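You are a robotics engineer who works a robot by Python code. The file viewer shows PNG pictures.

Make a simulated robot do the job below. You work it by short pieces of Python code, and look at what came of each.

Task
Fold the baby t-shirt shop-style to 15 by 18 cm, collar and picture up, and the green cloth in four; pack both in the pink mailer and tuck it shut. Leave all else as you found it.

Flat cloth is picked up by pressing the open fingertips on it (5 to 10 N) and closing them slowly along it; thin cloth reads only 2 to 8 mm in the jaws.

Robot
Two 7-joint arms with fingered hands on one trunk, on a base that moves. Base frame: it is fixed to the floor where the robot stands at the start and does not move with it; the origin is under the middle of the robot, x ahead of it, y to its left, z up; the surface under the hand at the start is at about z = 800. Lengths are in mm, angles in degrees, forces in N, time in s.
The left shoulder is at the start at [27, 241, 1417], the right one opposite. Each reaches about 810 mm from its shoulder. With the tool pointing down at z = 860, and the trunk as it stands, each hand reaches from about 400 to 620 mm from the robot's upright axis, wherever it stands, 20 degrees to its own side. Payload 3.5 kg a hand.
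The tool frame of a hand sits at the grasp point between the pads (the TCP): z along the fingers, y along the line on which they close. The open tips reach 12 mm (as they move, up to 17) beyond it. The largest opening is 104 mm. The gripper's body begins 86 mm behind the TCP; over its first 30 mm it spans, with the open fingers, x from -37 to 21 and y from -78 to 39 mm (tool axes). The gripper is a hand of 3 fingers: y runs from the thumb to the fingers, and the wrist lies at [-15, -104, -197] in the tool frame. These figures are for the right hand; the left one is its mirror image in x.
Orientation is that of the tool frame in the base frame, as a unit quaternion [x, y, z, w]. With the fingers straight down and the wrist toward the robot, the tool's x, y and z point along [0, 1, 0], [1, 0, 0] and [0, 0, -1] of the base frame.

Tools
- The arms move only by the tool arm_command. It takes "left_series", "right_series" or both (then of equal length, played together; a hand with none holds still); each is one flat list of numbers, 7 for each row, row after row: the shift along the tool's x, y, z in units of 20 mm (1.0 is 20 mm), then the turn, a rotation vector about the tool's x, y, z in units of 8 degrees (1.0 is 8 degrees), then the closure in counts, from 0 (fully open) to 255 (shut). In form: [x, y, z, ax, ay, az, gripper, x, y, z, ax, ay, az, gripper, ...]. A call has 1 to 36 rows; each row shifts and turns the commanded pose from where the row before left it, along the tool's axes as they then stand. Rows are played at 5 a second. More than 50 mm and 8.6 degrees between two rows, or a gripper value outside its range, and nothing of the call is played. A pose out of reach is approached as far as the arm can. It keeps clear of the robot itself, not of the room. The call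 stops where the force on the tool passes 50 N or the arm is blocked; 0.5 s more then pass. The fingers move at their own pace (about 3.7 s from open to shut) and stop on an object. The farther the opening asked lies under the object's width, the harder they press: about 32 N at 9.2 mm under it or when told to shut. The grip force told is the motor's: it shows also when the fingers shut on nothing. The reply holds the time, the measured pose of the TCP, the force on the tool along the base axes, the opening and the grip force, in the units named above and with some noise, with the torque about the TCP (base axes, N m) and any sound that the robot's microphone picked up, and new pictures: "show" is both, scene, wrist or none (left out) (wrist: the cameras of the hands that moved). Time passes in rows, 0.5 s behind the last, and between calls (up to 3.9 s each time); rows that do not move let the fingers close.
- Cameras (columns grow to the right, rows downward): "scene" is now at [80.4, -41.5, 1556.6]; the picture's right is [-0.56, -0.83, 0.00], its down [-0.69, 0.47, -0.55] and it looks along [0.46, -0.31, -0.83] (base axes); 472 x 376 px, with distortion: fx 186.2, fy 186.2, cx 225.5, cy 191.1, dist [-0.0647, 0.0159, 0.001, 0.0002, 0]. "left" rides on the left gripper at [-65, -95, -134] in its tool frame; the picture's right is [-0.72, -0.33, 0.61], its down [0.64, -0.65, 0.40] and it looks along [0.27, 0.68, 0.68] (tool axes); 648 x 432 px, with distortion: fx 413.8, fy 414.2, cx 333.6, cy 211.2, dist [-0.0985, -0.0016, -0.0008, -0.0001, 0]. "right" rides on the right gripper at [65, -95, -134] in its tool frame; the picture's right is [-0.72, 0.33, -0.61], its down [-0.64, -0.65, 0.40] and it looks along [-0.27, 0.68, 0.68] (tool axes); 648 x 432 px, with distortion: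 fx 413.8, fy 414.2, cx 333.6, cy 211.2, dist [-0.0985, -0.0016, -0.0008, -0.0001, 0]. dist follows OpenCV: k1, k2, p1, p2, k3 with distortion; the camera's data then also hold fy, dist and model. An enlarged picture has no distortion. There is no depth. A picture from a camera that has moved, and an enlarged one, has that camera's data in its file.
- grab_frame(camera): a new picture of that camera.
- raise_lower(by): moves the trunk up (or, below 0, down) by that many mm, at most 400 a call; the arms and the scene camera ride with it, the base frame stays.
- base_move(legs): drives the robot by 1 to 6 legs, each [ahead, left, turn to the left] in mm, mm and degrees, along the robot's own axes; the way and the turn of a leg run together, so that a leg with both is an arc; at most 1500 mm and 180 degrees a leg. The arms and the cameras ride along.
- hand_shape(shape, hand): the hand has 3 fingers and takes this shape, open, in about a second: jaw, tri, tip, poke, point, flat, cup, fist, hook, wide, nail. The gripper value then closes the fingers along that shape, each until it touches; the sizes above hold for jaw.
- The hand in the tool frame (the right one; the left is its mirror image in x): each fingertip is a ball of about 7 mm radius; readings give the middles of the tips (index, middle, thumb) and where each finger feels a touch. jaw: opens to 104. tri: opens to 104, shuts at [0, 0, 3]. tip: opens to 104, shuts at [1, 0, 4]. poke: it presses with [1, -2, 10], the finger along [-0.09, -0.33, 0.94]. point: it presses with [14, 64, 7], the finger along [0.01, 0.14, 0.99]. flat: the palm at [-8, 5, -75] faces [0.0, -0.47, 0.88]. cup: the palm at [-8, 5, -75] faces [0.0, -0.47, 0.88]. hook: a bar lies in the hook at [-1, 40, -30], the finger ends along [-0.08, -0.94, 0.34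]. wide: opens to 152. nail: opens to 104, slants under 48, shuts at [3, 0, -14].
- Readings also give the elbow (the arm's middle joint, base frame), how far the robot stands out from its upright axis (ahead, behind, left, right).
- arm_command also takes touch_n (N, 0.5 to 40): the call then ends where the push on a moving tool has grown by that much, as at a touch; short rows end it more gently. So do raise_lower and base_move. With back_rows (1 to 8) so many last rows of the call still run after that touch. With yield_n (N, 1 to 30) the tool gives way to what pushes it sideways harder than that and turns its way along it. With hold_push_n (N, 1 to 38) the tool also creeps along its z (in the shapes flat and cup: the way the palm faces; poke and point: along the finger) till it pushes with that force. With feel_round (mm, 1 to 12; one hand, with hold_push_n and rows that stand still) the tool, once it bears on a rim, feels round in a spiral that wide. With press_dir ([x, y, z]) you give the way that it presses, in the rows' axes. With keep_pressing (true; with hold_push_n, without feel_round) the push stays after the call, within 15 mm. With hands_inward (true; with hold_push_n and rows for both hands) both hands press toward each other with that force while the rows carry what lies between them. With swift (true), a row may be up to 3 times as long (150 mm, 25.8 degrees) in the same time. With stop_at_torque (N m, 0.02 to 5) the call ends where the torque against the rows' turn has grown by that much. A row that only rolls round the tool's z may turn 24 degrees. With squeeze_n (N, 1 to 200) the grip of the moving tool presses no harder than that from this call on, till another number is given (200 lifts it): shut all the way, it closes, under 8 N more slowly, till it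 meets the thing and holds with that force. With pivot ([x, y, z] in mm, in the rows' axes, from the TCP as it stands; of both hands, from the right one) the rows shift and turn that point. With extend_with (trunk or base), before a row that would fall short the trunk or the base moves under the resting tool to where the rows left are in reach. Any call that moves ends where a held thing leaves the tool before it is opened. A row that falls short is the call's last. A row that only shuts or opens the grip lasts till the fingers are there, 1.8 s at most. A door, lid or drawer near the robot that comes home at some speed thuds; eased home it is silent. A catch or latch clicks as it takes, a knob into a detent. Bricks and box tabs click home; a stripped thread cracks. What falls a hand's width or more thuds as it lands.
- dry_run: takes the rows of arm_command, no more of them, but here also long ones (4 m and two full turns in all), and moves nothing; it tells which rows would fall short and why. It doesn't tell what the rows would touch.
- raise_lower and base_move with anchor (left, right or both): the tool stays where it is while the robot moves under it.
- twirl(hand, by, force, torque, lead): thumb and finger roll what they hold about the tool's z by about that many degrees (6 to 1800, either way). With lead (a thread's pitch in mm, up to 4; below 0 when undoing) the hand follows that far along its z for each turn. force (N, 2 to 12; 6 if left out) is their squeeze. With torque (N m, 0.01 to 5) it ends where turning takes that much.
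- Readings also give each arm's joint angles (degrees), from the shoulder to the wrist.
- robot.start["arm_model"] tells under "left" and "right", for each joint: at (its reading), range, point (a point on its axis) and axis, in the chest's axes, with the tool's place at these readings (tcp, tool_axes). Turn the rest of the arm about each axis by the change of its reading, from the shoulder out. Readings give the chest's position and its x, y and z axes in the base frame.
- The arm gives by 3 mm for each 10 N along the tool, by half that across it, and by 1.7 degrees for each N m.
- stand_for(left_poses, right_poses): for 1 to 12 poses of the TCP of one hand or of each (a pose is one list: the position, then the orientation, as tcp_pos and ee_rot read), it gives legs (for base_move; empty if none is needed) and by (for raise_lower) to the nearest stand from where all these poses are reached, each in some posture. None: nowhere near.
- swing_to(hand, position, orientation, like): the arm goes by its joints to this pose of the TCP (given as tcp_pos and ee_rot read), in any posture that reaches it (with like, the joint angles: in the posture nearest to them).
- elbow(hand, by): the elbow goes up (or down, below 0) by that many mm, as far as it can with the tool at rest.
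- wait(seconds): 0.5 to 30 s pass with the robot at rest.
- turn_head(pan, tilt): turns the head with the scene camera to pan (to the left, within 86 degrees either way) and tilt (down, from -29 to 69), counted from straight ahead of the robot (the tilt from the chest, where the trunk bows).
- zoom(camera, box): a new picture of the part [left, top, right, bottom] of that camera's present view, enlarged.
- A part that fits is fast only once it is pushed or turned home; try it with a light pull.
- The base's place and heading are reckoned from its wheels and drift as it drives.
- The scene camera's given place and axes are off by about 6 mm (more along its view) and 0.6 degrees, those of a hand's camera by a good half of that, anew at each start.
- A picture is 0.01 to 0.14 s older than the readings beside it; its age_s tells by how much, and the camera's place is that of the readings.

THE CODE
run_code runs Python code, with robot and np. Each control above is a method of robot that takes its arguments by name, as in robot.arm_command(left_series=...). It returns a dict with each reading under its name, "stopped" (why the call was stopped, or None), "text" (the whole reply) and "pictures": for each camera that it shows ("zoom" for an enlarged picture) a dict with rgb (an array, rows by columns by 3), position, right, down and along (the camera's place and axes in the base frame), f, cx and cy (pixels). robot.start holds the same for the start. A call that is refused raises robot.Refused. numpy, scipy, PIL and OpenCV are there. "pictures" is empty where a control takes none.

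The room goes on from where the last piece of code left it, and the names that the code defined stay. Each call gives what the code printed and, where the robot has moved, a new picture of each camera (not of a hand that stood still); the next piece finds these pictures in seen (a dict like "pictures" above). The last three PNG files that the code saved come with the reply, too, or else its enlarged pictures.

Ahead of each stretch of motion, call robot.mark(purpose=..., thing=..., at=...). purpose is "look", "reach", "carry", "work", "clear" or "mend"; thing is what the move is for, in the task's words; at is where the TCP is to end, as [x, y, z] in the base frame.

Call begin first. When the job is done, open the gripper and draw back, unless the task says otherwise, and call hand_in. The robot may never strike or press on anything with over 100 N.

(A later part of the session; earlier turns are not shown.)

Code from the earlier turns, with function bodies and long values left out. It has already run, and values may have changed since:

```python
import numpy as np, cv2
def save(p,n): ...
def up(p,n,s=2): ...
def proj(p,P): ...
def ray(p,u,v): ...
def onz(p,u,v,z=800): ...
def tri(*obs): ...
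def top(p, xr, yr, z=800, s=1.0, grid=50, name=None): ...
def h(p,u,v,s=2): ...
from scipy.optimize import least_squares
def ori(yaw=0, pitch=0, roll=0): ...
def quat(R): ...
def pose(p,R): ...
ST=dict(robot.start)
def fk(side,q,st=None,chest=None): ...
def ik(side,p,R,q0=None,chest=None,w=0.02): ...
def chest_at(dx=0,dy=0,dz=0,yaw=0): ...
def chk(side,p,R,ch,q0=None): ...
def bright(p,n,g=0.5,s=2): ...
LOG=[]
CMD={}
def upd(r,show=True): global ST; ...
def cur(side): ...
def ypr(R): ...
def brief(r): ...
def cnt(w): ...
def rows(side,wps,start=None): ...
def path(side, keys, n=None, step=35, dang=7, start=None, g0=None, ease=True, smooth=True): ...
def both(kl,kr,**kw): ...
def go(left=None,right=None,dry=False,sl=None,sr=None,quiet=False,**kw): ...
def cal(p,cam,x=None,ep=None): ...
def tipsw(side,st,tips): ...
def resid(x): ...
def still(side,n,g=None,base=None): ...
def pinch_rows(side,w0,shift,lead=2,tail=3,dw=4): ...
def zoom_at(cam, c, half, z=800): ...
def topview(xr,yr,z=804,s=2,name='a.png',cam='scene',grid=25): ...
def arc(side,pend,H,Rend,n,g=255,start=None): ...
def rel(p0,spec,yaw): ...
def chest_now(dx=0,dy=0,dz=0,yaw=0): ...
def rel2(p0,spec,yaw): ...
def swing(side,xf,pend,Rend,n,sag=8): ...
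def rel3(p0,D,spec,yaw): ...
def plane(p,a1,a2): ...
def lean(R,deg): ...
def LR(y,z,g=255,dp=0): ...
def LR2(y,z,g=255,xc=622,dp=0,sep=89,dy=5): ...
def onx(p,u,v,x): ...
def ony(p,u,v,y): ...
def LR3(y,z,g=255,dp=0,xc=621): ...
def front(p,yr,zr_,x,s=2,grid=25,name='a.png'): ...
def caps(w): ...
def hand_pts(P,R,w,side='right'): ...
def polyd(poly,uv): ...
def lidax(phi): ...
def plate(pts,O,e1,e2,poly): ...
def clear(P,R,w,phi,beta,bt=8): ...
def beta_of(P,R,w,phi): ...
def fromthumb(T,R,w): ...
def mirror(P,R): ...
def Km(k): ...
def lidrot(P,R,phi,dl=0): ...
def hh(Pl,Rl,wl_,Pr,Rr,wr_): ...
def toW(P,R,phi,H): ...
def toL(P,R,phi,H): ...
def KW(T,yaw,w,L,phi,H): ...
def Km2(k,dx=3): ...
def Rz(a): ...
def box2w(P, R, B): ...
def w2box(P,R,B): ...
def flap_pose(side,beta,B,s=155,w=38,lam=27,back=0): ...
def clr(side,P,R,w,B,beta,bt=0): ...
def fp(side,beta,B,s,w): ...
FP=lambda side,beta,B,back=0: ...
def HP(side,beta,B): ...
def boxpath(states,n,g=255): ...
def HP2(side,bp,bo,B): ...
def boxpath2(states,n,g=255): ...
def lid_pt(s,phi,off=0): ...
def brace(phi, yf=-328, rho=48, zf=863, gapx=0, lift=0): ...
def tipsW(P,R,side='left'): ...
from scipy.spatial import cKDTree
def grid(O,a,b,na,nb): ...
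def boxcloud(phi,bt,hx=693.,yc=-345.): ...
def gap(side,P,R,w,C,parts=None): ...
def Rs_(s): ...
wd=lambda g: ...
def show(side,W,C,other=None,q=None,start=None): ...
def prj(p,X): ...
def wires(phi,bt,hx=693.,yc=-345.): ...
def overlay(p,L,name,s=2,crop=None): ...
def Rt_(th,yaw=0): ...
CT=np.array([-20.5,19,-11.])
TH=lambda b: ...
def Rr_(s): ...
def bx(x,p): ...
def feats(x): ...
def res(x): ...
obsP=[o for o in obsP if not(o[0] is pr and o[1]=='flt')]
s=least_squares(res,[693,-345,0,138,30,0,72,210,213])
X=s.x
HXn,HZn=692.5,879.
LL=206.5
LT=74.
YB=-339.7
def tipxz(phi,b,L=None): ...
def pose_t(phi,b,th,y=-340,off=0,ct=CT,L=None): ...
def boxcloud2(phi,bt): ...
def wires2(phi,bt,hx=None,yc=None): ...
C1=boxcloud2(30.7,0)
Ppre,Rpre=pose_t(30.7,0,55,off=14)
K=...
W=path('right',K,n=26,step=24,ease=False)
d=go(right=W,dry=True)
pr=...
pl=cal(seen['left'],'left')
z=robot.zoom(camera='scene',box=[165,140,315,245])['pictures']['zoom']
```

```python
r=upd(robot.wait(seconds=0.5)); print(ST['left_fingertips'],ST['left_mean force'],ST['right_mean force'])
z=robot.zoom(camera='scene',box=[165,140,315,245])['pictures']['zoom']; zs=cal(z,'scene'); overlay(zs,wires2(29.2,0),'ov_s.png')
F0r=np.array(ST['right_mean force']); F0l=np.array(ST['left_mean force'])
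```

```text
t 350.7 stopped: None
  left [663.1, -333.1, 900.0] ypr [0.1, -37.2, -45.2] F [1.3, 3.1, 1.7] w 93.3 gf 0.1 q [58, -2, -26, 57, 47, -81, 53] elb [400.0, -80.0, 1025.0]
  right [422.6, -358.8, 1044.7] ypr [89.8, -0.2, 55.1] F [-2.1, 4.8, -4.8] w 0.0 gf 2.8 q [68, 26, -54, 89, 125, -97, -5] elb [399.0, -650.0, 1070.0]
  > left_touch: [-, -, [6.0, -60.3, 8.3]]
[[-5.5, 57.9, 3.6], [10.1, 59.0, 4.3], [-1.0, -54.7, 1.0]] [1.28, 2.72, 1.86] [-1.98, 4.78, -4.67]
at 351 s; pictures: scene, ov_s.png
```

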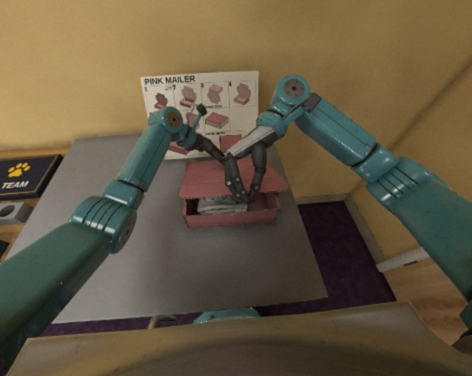

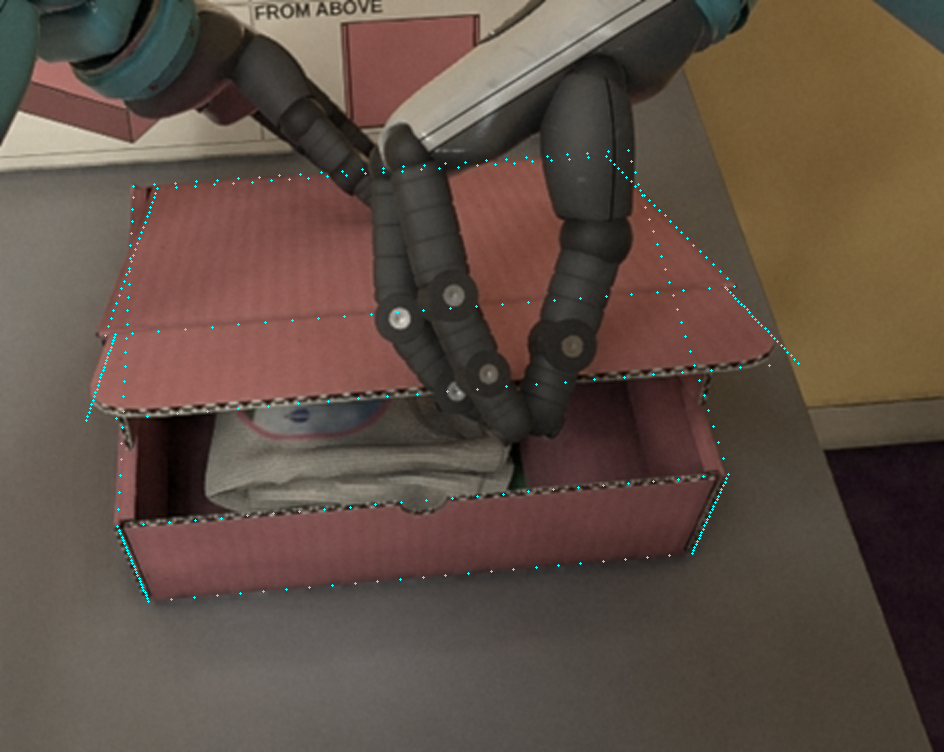

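```python
TH=lambda b:float(np.interp(b,[0,15,30,45,60,80,105],[55,45,33,22,13,4,-6]))
def arc(b,phi=29.3,dx=0):
    P,R=pose_t(phi,b,TH(b)); return (P+[dx+np.interp(b,[15,55],[0,1.5]),0,0],R,255)
P0,R0=pose_t(29.3,0,55,off=9)
W=[(P0,R0,255),(pose_t(29.3,0,55,off=1)[0],R0,255)]+[arc(b) for b in (5,10,16,22,28,34,40,46,51,55)]
W+= [W[-1]]*2
d=go(right=W,dry=True)
if 'every row' in d['text']:
    robot.mark(purpose='work',thing='pink mailer tuck flap',at=[float(v) for v in arc(105)[0].round()])
    r=go(right=W,show='both')
    print(ST['left_fingertips'],ST['right_fingertips'],np.array(ST['right_mean force'])-F0r,np.array(ST['left_wrist_force'])-F0l)
    pr=cal(r['pictures']['right'],'right'); overlay(pr,wires2(29.3,55),'ov_r.png')
    z=robot.zoom(camera='scene',box=[165,140,315,245])['pictures']['zoom']; zs=cal(z,'scene'); overlay(zs,wires2(29.3,55),'ov_s.png')
```

```text
every row is in reach
right fingertips at the last pose, as now bent (base frame): [[418.0, -354.0, 941.0], [435.0, -355.0, 937.0], [425.0, -363.0, 941.0]]
t 356.1 stopped: None
  left [668.3, -331.8, 901.0] ypr [0.1, -35.6, -45.4] F [16.1, 2.0, -1.6] w 98.4 gf 0.2 q [58, -2, -26, 57, 47, -80, 52] elb [400.0, -79.0, 1026.0]
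  right [420.0, -358.6, 944.5] ypr [91.3, 0.8, 15.7] F [-15.4, 1.5, 4.0] w 0.0 gf 2.8 q [60, 36, -58, 116, 93, -78, -18] elb [359.0, -699.0, 1052.1]
  > left_touch: [[-4.0, 52.2, 3.7], [12.0, 61.3, 4.4], -]
  > right_touch: [-, [-15.9, 26.7, -16.5], -]
  > right joints allow a turn about the tool's z of: [170.0, -160.0]
[[-5.5, 57.9, 3.6], [10.1, 64.4, 3.3], [-0.7, -59.1, 2.1]] [[6.0, 4.7, 4.1], [-11.4, 4.2, 3.5], [-0.7, -5.0, 2.6]] [-13.08  -3.43   8.58] [14.82 -0.72 -3.46]
at 356 s; pictures: scene, right, left, ov_r.png, ov_s.png
```

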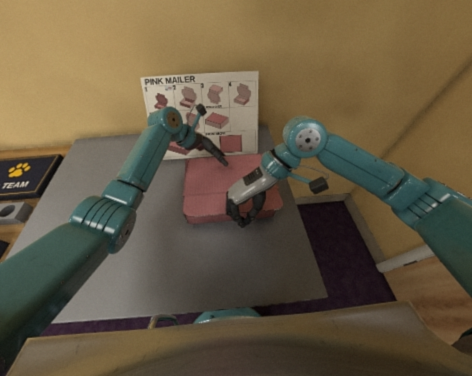

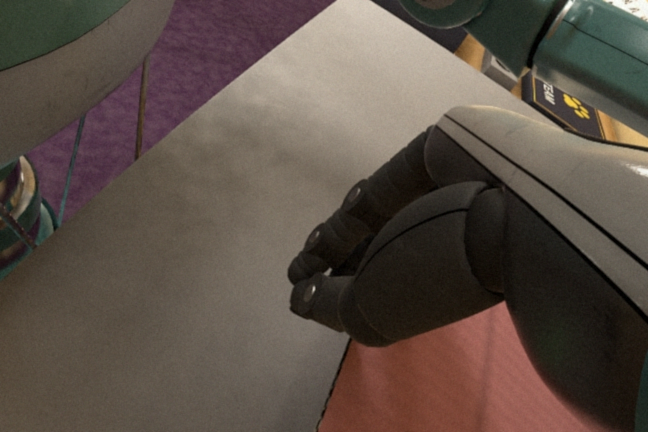

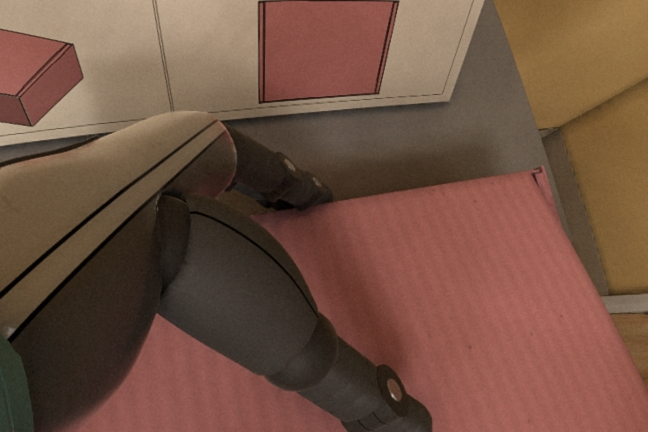

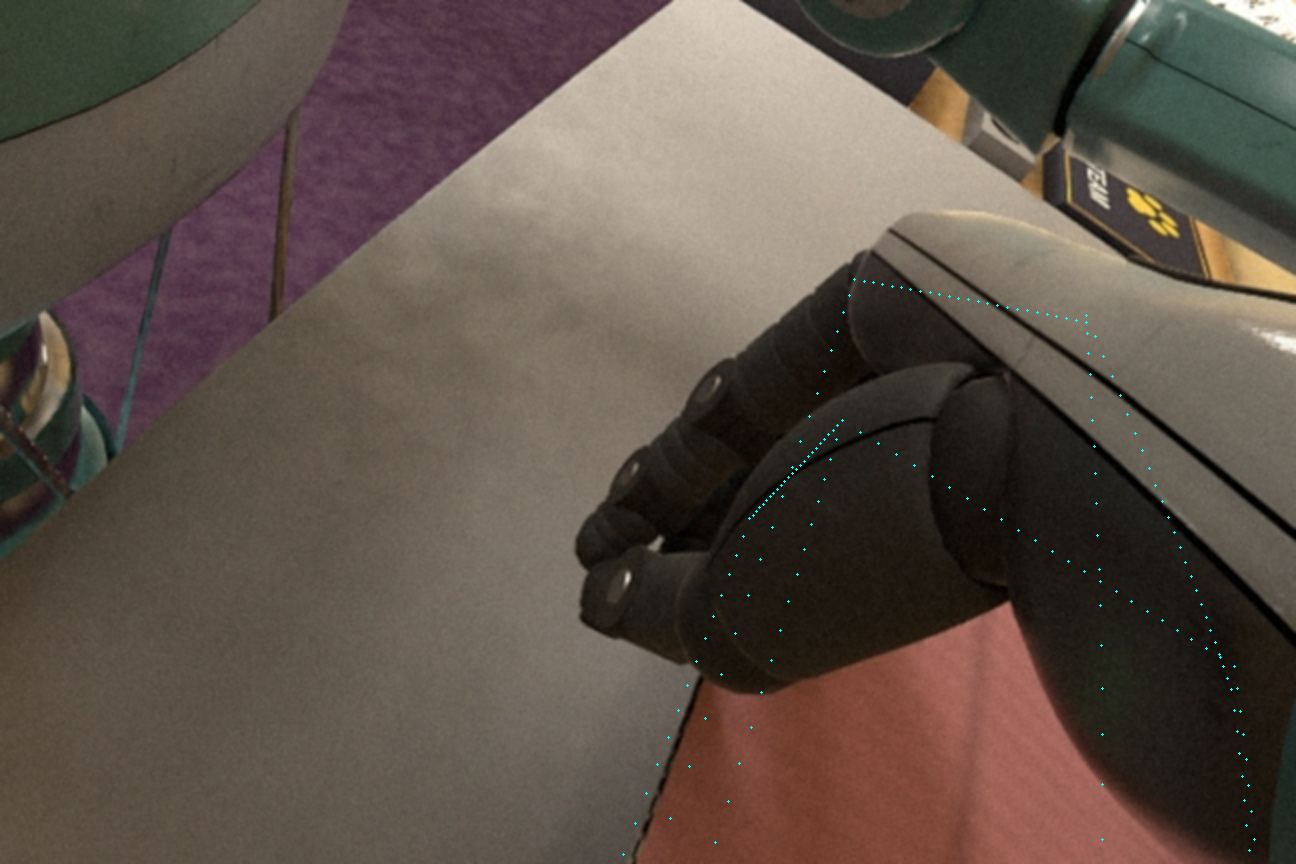

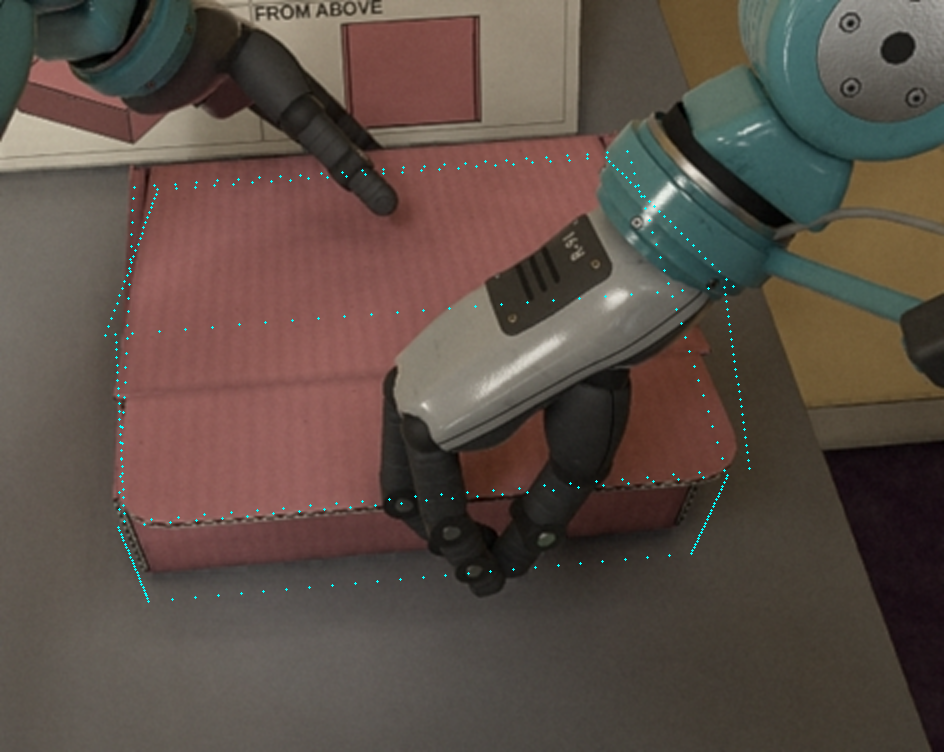

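```python
obsP=[(zs,'blt',131,167),(zs,'brt',617,134),(zs,'flb',146,572),(zs,'frb',682,526),(zs,'flt',114,497),(zs,'cl',116,397),(zs,'cr',707,350)]
obsL=[(zs,150,523),(zs,370,508),(zs,700,481),(pr,698,685),(pr,637,850)]
def fitbox(obsP,obsL,obsC=(),x0=None):
    def res(y):
        x=[y[0],y[1],y[2],139.5,y[3],y[4],74.3,206,211.3]; F=feats(x); o=[]
        for p,k,u,v in obsP:
            dd=ray(*h(p,u,v)); o+=list(np.cross(dd,F[k]-p['position']))
        for L,a,b in ((obsL,'t0','t1'),(obsC,'cl','cr')):
            for p,u,v in L:
                dd=ray(*h(p,u,v)); nn=np.cross(dd,F[b]-F[a]); nn/=np.linalg.norm(nn); o.append(nn@(F[a]-p['position']))
        return np.array(o)
    s=least_squares(res,x0 or [700,-340,0,20,20]); y=s.x; print(y.round(1),'res',np.abs(s.fun).max().round(1),s.fun.std().round(2))
    F=feats([y[0],y[1],y[2],139.5,y[3],y[4],74.3,206,211.3]); print({k:v.round().tolist() for k,v in F.items()}); return y
Y=fitbox(obsP,obsL,[(pr,980,630),(pr,962,830)])
P,R=cur('right'); print('touch',P+R@np.array(ST['right_touch'][1]))
P,R=cur('left'); print([ (P+R@np.array(t)).round(1) for t in ST['left_fingertips']],[(P+R@np.array(t)).round(1) for t in ST['left_touch'] if t is not None])
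print(ST['left_torque'],ST['right_torque'],CMD['right'][0],CMD['left'][0])
```

```text
[ 708.  -337.5   -0.    17.2    4.4] res 1.7 0.68
{'flt': [497.0, -198.0, 880.0], 'frt': [497.0, -477.0, 880.0], 'flb': [497.0, -198.0, 800.0], 'frb': [497.0, -477.0, 800.0], 'blt': [711.0, -198.0, 880.0], 'brt': [710.0, -477.0, 880.0], 'brb': [710.0, -477.0, 800.0], 'cl': [511.0, -210.0, 940.0], 'cr': [511.0, -464.0, 940.0], 't0': [439.0, -237.0, 956.0], 't1': [439.0, -437.0, 956.0]}
touch [ 439.17906244 -331.61862572  956.42136763]
[array([ 716.2, -338.1,  868.4]), array([ 715.1, -327. ,  855.8]), array([ 619.7, -333.9,  934.6])] [array([ 710.9, -337.2,  870.8]), array([ 711.4, -326.4,  855.9])]
[-0.36, -0.44, -0.19] [0.05, -0.37, 0.38] [ 424.50011998 -359.          943.04339117] [ 662.45534742 -333.58578644  900.05019228]
at 356 s; pictures: none, as the robot has not moved
```

```python
Pc,Rc=CMD['right']
W=[(Pc+np.array([-4.5*s_,0,-26*s_]),Rc,255) for s_ in (0.15,0.35,0.57,0.8,1,1,1)]
robot.mark(purpose='work',thing='pink mailer tuck flap',at=[float(v) for v in W[-1][0].round()])
r=go(right=W,sr=CMD['right'],show='both')
print(ST['left_fingertips'],ST['right_fingertips'],np.array(ST['right_mean force']),np.array(ST['left_wrist_force'])-F0l)
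pr=cal(r['pictures']['right'],'right'); up(pr,'ov_r.png',2)
z=robot.zoom(camera='scene',box=[165,140,315,245])['pictures']['zoom']; zs=cal(z,'scene'); overlay(zs,wires2(17.2,24,708,-337.5),'ov_s.png')
```

```text
t 358.0 stopped: None
  left [669.6, -330.8, 900.3] ypr [0.4, -35.3, -45.3] F [19.8, 2.6, -4.1] w 101.8 gf 0.1 q [58, -1, -26, 57, 47, -80, 52] elb [400.0, -79.0, 1026.0]
  right [413.4, -358.3, 917.5] ypr [91.6, 0.7, 15.7] F [-19.3, 0.8, 3.1] w 0.0 gf 3.3 q [57, 37, -60, 116, 90, -76, -20] elb [349.0, -700.0, 1040.0]
  > left_touch: [-, [13.0, 57.7, 5.0], -]
  > right_touch: [-, [-15.7, 26.3, -16.0], -]
  > right joints allow a turn about the tool's z of: [210.0, -160.0]
[[-5.6, 59.0, 3.0], [11.1, 61.6, 3.6], [-0.7, -59.1, 2.1]] [[6.0, 4.7, 4.1], [-10.0, 4.0, 2.6], [0.0, -4.5, 1.7]] [-18.83   0.84   3.01] [18.52 -0.12 -5.96]
at 358 s; pictures: scene, right, left, ov_r.png, ov_s.png
```

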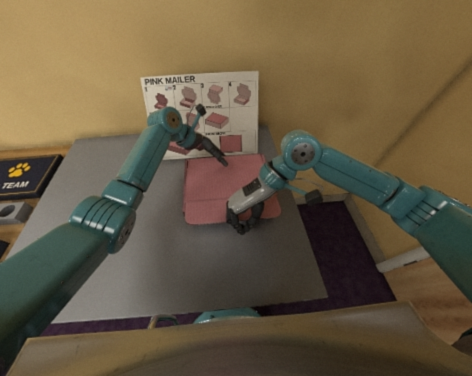

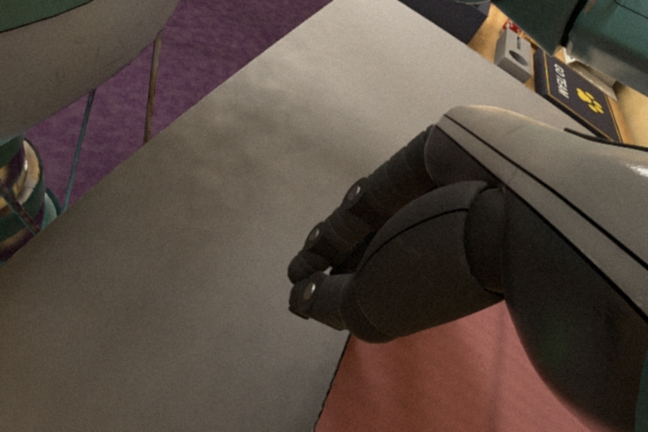

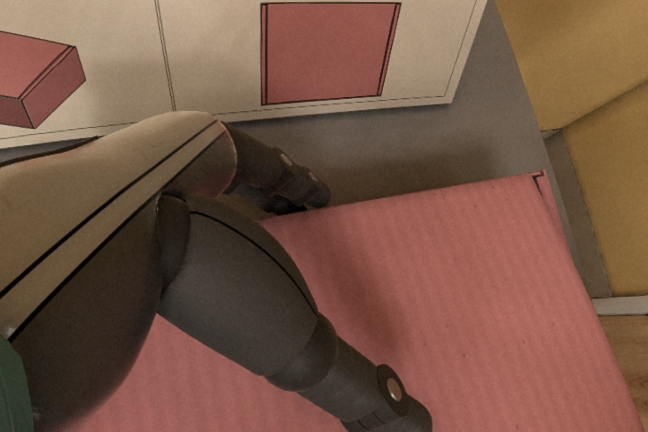

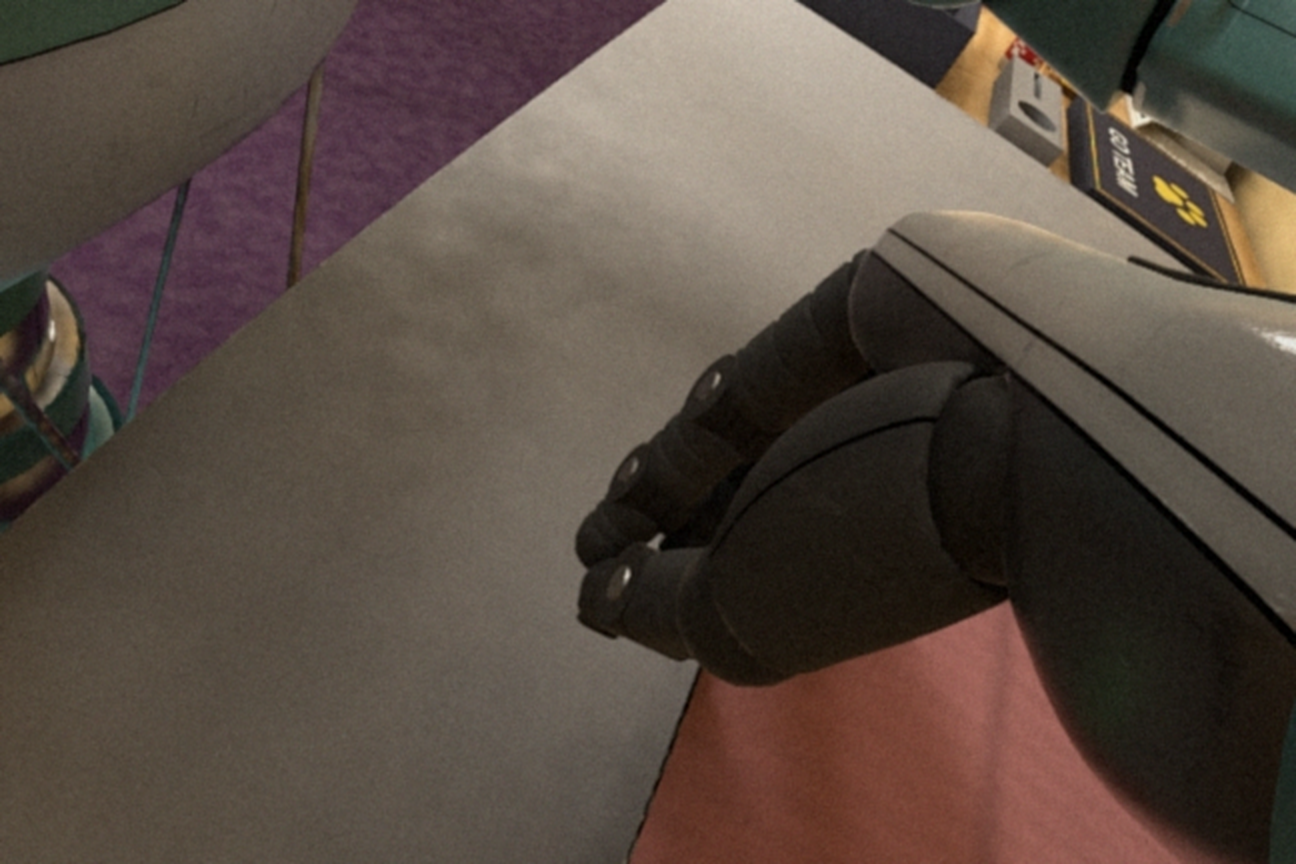

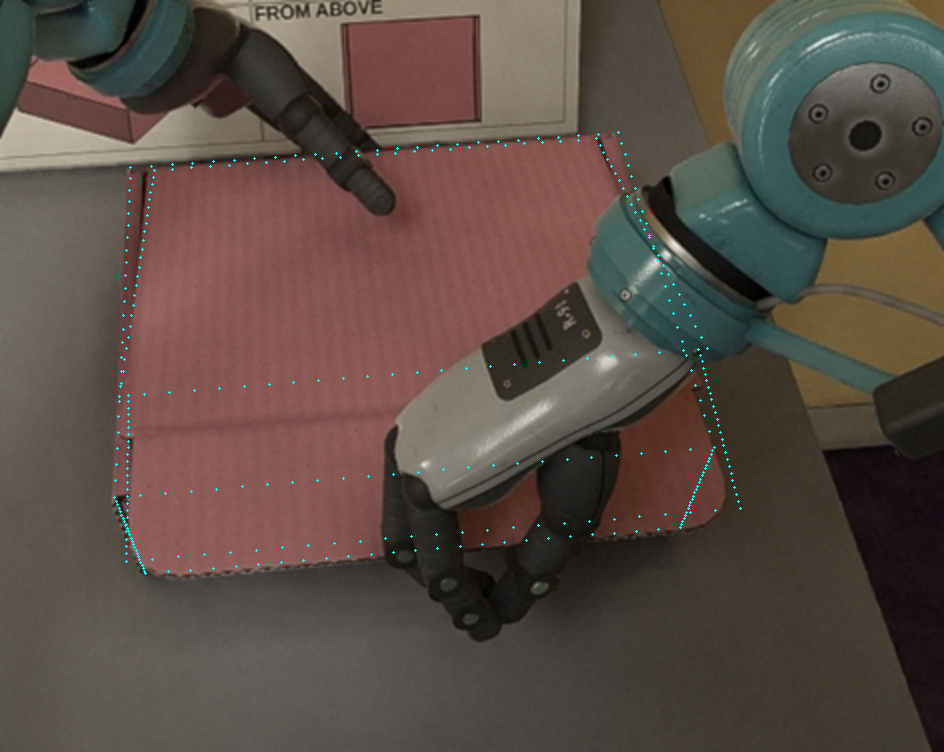

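```python
obsP=[(zs,'blt',130,168),(zs,'brt',617,134),(zs,'flt',114,497),(zs,'cl',120,436),(zs,'cr',701,388)]
obsL=[(zs,165,574),(zs,370,560),(zs,680,532),(pr,696,678),(pr,631,855)]
Y=fitbox(obsP,obsL,[(pr,1003,620),(pr,984,830),(zs,250,424),(zs,380,413)])
P,R=cur('right'); print('touch',P+R@np.array(ST['right_touch'][1]))
P,R=cur('left'); print([ (P+R@np.array(t)).round(1) for t in ST['left_fingertips']],[(P+R@np.array(t)).round(1) for t in ST['left_touch'] if t is not None])
print(ST['left_torque'],ST['right_torque'],CMD['right'][0],CMD['left'][0])
# earlier force records while folding the flaps
for L in LOG[-45:]:
    if 'left_wrist_force' in L: print(L['time_s'],np.round(L['left_tcp_pos']),L['left_wrist_force'],L['left_gripper_width'],'|',np.round(L['right_tcp_pos']),L['right_wrist_force'],L['right_gripper_width'])
```

```text
[ 7.071e+02 -3.367e+02 -1.000e-01  1.130e+01  4.500e+00] res 1.8 0.9
{'flt': [496.0, -197.0, 880.0], 'frt': [496.0, -476.0, 880.0], 'flb': [496.0, -197.0, 800.0], 'frb': [496.0, -476.0, 800.0], 'blt': [710.0, -197.0, 880.0], 'brt': [709.0, -476.0, 880.0], 'brb': [709.0, -476.0, 800.0], 'cl': [505.0, -209.0, 919.0], 'cr': [505.0, -463.0, 919.0], 't0': [431.0, -236.0, 928.0], 't1': [431.0, -436.0, 928.0]}
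touch [ 432.09604968 -331.5897743   928.95432535]
[array([ 718.9, -336.6,  867.7]), array([ 713.8, -325.3,  856.2]), array([ 620.8, -333.1,  933.7])] [array([ 709.3, -325. ,  856.5])]
[-0.34, -0.57, -0.18] [0.05, -0.36, 0.52] [ 420.00011998 -359.          917.04339117] [ 662.45534742 -333.58578644  900.05019228]
214.6 [562.  91. 925.] [0.4, -0.3, 0.1] 44.9 | [470. 101. 925.] [-0.3, 0.0, 0.0] 44.9
216.4 [556.  87. 822.] [0.7, 0.2, 0.7] 45.0 | [467.  95. 821.] [-0.3, 0.2, 0.9] 45.8
220.7 [555.  72. 818.] [-2.0, 1.1, 6.5] 9.3 | [465.  80. 816.] [0.7, 1.1, 6.5] 9.4
222.4 [553.  62. 887.] [0.3, 0.1, -0.3] 6.1 | [464.  67. 885.] [0.3, 0.0, -0.2] 8.8
231.8 [ 668. -133. 1061.] [-0.6, -0.5, -0.2] 5.5 | [ 579. -138. 1061.] [0.3, 0.1, -0.3] 8.8
234.6 [ 665. -407. 1061.] [-0.4, -0.4, -0.3] 5.5 | [ 576. -413. 1061.] [0.4, 0.1, 0.1] 8.8
242.0 [ 665. -335.  884.] [-0.6, -0.4, 0.2] 5.4 | [ 577. -340.  884.] [0.2, -0.1, 0.1] 8.8
244.1 [ 672. -294.  854.] [-0.4, -1.2, -0.1] 5.4 | [ 584. -300.  854.] [-0.1, -0.2, 0.7] 8.8
247.0 [ 667. -267.  939.] [0.6, -0.4, -0.3] 24.3 | [ 577. -272.  939.] [-0.2, -0.1, 0.1] 23.8
249.0 [ 667. -266.  939.] [0.2, -0.7, -0.5] 24.3 | [ 612. -440.  935.] [-0.7, -0.3, 0.1] 34.4
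249.9 [ 668. -266.  939.] [0.1, -0.6, -0.2] 24.3 | [ 612. -440.  935.] [-0.8, -0.4, 0.1] 98.5
252.9 [ 668. -266.  939.] [0.2, -0.6, -0.5] 24.3 | [ 532. -393.  848.] [-1.2, 0.8, -0.8] 11.7
254.8 [ 668. -266.  939.] [0.5, -0.7, -0.3] 24.3 | [ 553. -391.  828.] [-1.3, 0.9, -1.0] 11.7
257.3 [ 668. -266.  939.] [0.2, -0.4, -0.6] 24.3 | [ 590. -441.  932.] [-0.5, 0.3, 0.2] 11.7
258.2 [ 668. -266.  939.] [0.4, -0.4, -0.7] 24.3 | [ 590. -440.  932.] [-0.8, 0.2, -0.1] 97.2
261.0 [ 693. -230. 1083.] [-0.1, -0.3, -1.7] 67.8 | [ 692. -495. 1084.] [0.1, -1.5, 2.3] 71.2
264.0 [ 693. -230. 1083.] [-0.3, -0.6, -1.2] 67.8 | [ 670. -405.  857.] [-0.2, -0.3, 1.3] 36.6
267.6 [ 693. -230. 1083.] [-0.1, -0.5, -1.1] 67.8 | [ 671. -409.  833.] [-0.5, -0.2, 0.8] 5.8
274.3 [ 693. -230. 1083.] [0.0, -0.3, -1.5] 67.8 | [ 657. -425.  833.] [0.1, -0.2, 0.9] 4.3
278.6 [ 693. -230. 1083.] [0.0, -0.5, -1.3] 67.8 | [ 653. -455.  960.] [-0.2, -1.1, 0.8] 42.8
283.1 [ 693. -230. 1083.] [-0.1, -0.2, -1.4] 67.8 | [ 624. -286.  830.] [-0.5, -0.8, 1.7] 65.5
287.9 [ 693. -230. 1083.] [0.1, -0.3, -1.5] 67.8 | [ 652. -454.  960.] [-0.3, -0.7, 0.7] 66.1
288.8 [ 693. -230. 1083.] [0.1, -0.3, -1.4] 67.8 | [ 652. -454.  960.] [-0.3, -1.1, 0.9] 101.7
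289.7 [ 693. -230. 1083.] [-0.2, -0.2, -1.4] 98.2 | [ 652. -454.  960.] [-0.4, -0.9, 0.7] 101.2
293.4 [ 532. -384.  848.] [0.3, 0.1, 0.6] 19.9 | [ 712. -394.  848.] [0.2, -2.2, 2.1] 20.2
295.6 [ 556. -384.  828.] [-0.5, -0.3, 0.1] 20.1 | [ 688. -391.  826.] [0.2, -0.9, 1.2] 20.2
298.9 [ 653. -255.  985.] [-0.2, -0.6, -0.5] 20.1 | [ 652. -470.  985.] [0.0, -0.8, 1.2] 20.2
299.8 [ 653. -255.  985.] [-0.3, -0.3, -0.5] 20.1 | [ 652. -470.  985.] [-0.3, -1.0, 1.1] 96.9
300.8 [ 653. -255.  985.] [0.2, -0.4, -0.7] 92.5 | [ 652. -470.  985.] [-0.1, -0.9, 1.0] 103.6
304.0 [ 728. -229. 1053.] [-0.3, -0.7, -0.8] 69.1 | [ 728. -498. 1053.] [0.2, -2.2, 2.7] 69.6
306.9 [ 705. -245. 1041.] [0.3, 1.7, -1.2] 61.5 | [ 706. -481. 1041.] [-0.2, -4.0, 2.0] 56.9
309.8 [ 692. -277. 1025.] [-0.3, 1.9, -1.9] 48.3 | [ 690. -450. 1027.] [0.5, -5.2, 4.3] 46.2
314.2 [ 734. -186. 1030.] [0.4, 0.4, -1.3] 35.2 | [ 667. -471. 1029.] [0.0, -1.6, 2.0] 34.9
317.4 [ 733. -186. 1031.] [0.2, 1.3, 0.8] 8.2 | [ 668. -473. 1030.] [-0.7, -3.3, 2.4] 11.2
321.9 [ 583. -219.  993.] [0.2, 2.1, -0.4] 6.1 | [ 591. -471.  996.] [1.5, -4.0, 3.8] 6.9
324.1 [ 566. -222.  973.] [-0.2, 3.8, 0.5] 4.2 | [ 573. -462.  977.] [0.7, -3.3, 4.2] 5.8
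327.1 [ 537. -220.  916.] [-1.2, 3.6, -1.0] 4.6 | [ 542. -466.  924.] [0.4, -2.3, 4.0] 5.7
330.0 [ 496. -148.  925.] [-1.2, 1.1, -3.4] 26.4 | [ 542. -466.  924.] [1.0, -1.0, 5.7] 5.8
335.8 [ 670. -332.  937.] [0.8, 3.5, 0.4] 101.8 | [ 542. -466.  924.] [0.6, -1.2, 5.4] 5.2
337.5 [ 663. -333.  900.] [0.5, 3.2, 0.8] 101.8 | [ 542. -466.  924.] [1.1, -0.8, 5.1] 5.7
340.2 [ 663. -333.  900.] [0.6, 3.5, 1.0] 101.8 | [ 477. -523.  931.] [1.3, -0.3, 3.9] 24.6
346.1 [ 663. -333.  900.] [0.8, 3.1, 1.4] 93.3 | [ 422. -359. 1045.] [-2.0, 4.7, -4.8] 0.0
350.7 [ 663. -333.  900.] [1.3, 3.1, 1.7] 93.3 | [ 423. -359. 1045.] [-2.1, 4.8, -4.8] 0.0
356.1 [ 668. -332.  901.] [16.1, 2.0, -1.6] 98.4 | [ 420. -359.  944.] [-15.4, 1.5, 4.0] 0.0
358.0 [ 670. -331.  900.] [19.8, 2.6, -4.1] 101.8 | [ 413. -358.  918.] [-19.3, 0.8, 3.1] 0.0
at 358 s; pictures: none, as the robot has not moved
```

```python
Pc,Rc=CMD['right']; c0=np.array([438.6,0,928.5])
cs=[(433,921),(428.5,909),(425.5,896),(424.7,884),(425.3,875),(426.6,867),(428.5,860),(428.5,860),(428.5,860)]
W=[(Pc+np.array([x,0,z])-c0,Rc,255) for x,z in cs]
d=go(right=W,sr=CMD['right'],dry=True)
robot.mark(purpose='mend',thing='pink mailer tuck flap',at=[float(v) for v in W[-1][0].round()])
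r=go(right=W,sr=CMD['right'],show='both')
print(ST['left_fingertips'],ST['right_fingertips'],np.array(ST['right_mean force']),np.array(ST['left_wrist_force'])-[0.66,3.2,0.5])
pr=cal(r['pictures']['right'],'right'); up(pr,'ov_r.png',2)
z=robot.zoom(camera='scene',box=[165,140,315,245])['pictures']['zoom']; zs=cal(z,'scene'); overlay(zs,wires2(1,19,701.5,-337),'ov_s.png')
```

```text
every row is in reach
right fingertips at the last pose, as now bent (base frame): [[404.0, -353.0, 846.0], [420.0, -354.0, 843.0], [410.0, -363.0, 846.0]]
t 360.3 stopped: None
  left [667.7, -331.4, 901.0] ypr [0.5, -35.8, -45.2] F [12.2, 3.4, -0.8] w 101.5 gf 0.0 q [58, -2, -26, 57, 47, -80, 53] elb [400.0, -79.0, 1026.0]
  right [404.9, -358.3, 847.6] ypr [91.2, 0.5, 16.0] F [-12.7, 1.1, -0.1] w 0.0 gf 3.1 q [49, 37, -63, 111, 84, -71, -27] elb [327.0, -699.0, 1014.0]
  > left_touch: [-, [12.7, 53.4, 6.1], -]
  > right_touch: [-, [-16.0, 25.6, -14.7], -]
  > right joints allow a turn about the tool's z of: [170.0, -160.0]
[[-5.6, 59.0, 3.0], [10.7, 56.2, 5.5], [-0.7, -59.1, 2.1]] [[6.0, 4.7, 4.1], [-10.9, 4.1, 2.0], [0.0, -4.5, 1.7]] [-13.67   0.95  -0.53] [11.54  0.2  -1.3 ]
at 360 s; pictures: scene, right, ov_r.png, ov_s.png
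```

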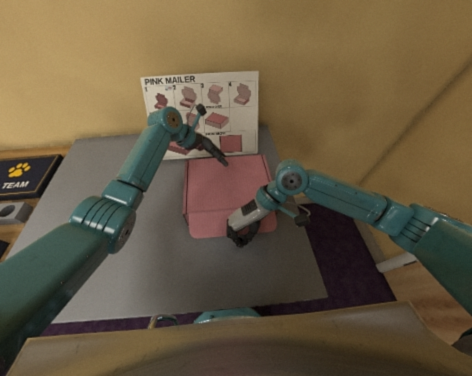

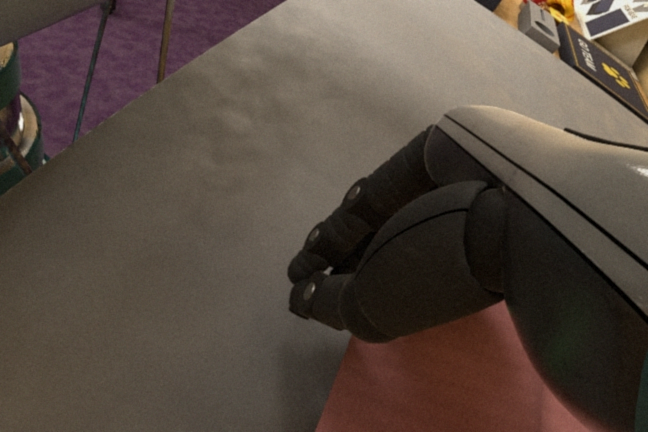

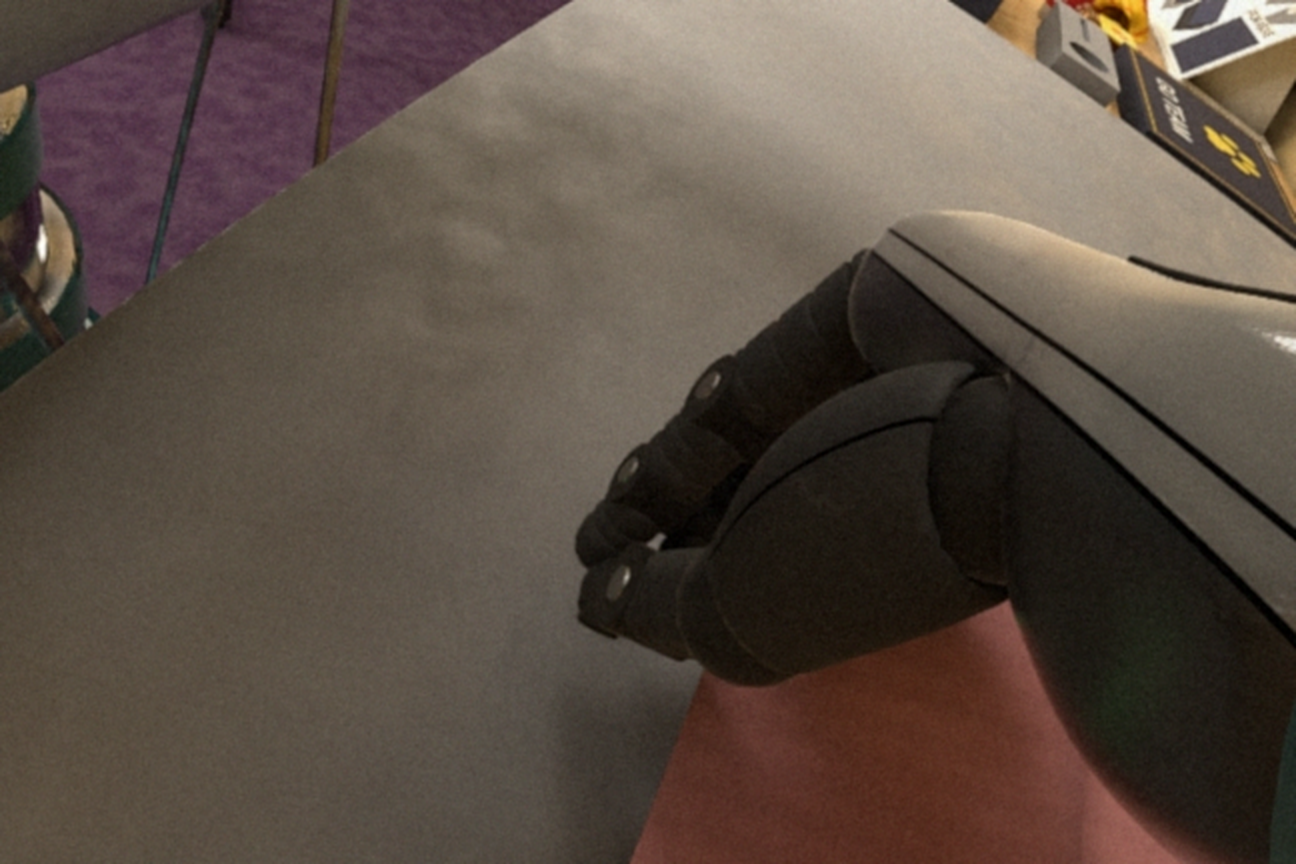

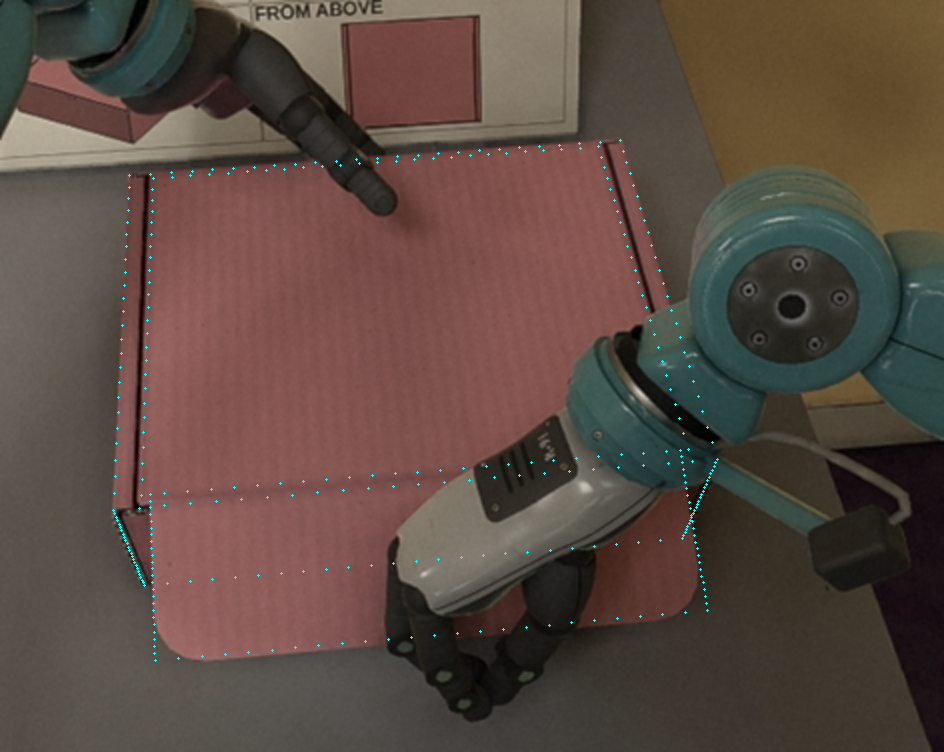

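```python
CT2=np.array([-16,25.8,-15.])
P,R=cur('right'); print('contact',P+R@CT2,'cmd',CMD['right'][0]+CMD['right'][1]@CT2)
def chain(x,z,hx,L1=206.,L2=74.3):
    d=np.hypot(hx-x,z-879); b=np.arccos((d*d-L1*L1-L2*L2)/(2*L1*L2)); ph=np.arctan2(z-879,hx-x)+np.arcsin(L2*np.sin(b)/d)
    return round(np.degrees(ph),1),round(np.degrees(b),1)
def pc(x,z,th,y=-333.2):
    R=Rt_(th); return (np.array([x,y,z])-R@CT2,R,255)
K=[(432,851,13,702),(437.5,845,8,702),(447,846,2,701),(456,853,-1,700.5),(465,866,-3,700),(472,880,-3,700),(477,892,-3,699.5)]
for x,z_,th,hx in K: print(x,z_,th,chain(x-3,z_,hx))
W=path('right',[pc(*k[:3]) for k in K],n=13,step=8,start=CMD['right'],ease=False); W+=[W[-1]]*2
d=go(right=W,sr=CMD['right'],dry=True)
if 'every row' in d['text']:
    robot.mark(purpose='work',thing='pink mailer tuck flap',at=[float(v) for v in W[-1][0].round()])
    r=go(right=W,sr=CMD['right'],show='both')
    print(ST['left_fingertips'],ST['right_fingertips'],np.array(ST['right_mean force']),np.array(ST['left_wrist_force'])-[0.66,3.2,0.5])
    P,R=cur('right'); c=P+R@CT2; ph,b=chain(c[0],c[2],699.5); print(c,ph,b)
    pr=cal(r['pictures']['right'],'right'); overlay(pr,wires2(ph,b,699.5,-337),'ov_r.png')
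    z=robot.zoom(camera='scene',box=[165,140,315,245])['pictures']['zoom']; zs=cal(z,'scene'); overlay(zs,wires2(ph,b,699.5,-337),'ov_s.png')
```

```text
contact [ 423.86807186 -332.1879739   857.8476506 ] cmd [ 429.41486746 -333.2         858.55211891]
432 851 13 (np.float64(1.1), np.float64(26.7))
437.5 845 8 (np.float64(2.1), np.float64(36.0))
447 846 2 (np.float64(5.6), np.float64(51.2))
456 853 -1 (np.float64(9.4), np.float64(62.8))
465 866 -3 (np.float64(14.2), np.float64(73.2))
472 880 -3 (np.float64(18.7), np.float64(79.8))
477 892 -3 (np.float64(22.4), np.float64(84.3))
every row is in reach
right fingertips at the last pose, as now bent (base frame): [[457.0, -353.0, 872.0], [474.0, -354.0, 874.0], [463.0, -363.0, 874.0]]
t 363.7 stopped: None
  left [664.1, -332.7, 899.4] ypr [0.2, -36.8, -45.3] F [3.8, 2.9, -0.9] w 101.5 gf 0.0 q [58, -2, -26, 57, 47, -81, 53] elb [399.0, -80.0, 1025.0]
  right [461.2, -358.3, 875.9] ypr [90.3, 0.2, -3.1] F [-3.4, -0.7, 0.2] w 0.0 gf 2.7 q [52, 38, -62, 118, 71, -67, -26] elb [334.0, -706.0, 1029.0]
  > left_touch: [-, [12.7, 55.4, 5.6], -]
  > right_touch: [-, [-17.7, 25.0, -16.0], -]
  > right joints allow a turn about the tool's z of: [100.0, -180.0]
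[[-5.6, 59.0, 3.0], [11.8, 58.6, 2.9], [-0.7, -59.1, 2.1]] [[6.0, 4.7, 4.1], [-10.9, 4.1, 2.0], [0.0, -4.5, 1.7]] [-3.73 -0.76 -0.01] [ 3.14 -0.3  -1.4 ]
[ 476.20971239 -332.46885191  891.84052453] 22.6 86.1
at 364 s; pictures: scene, right, left, ov_r.png, ov_s.png
```

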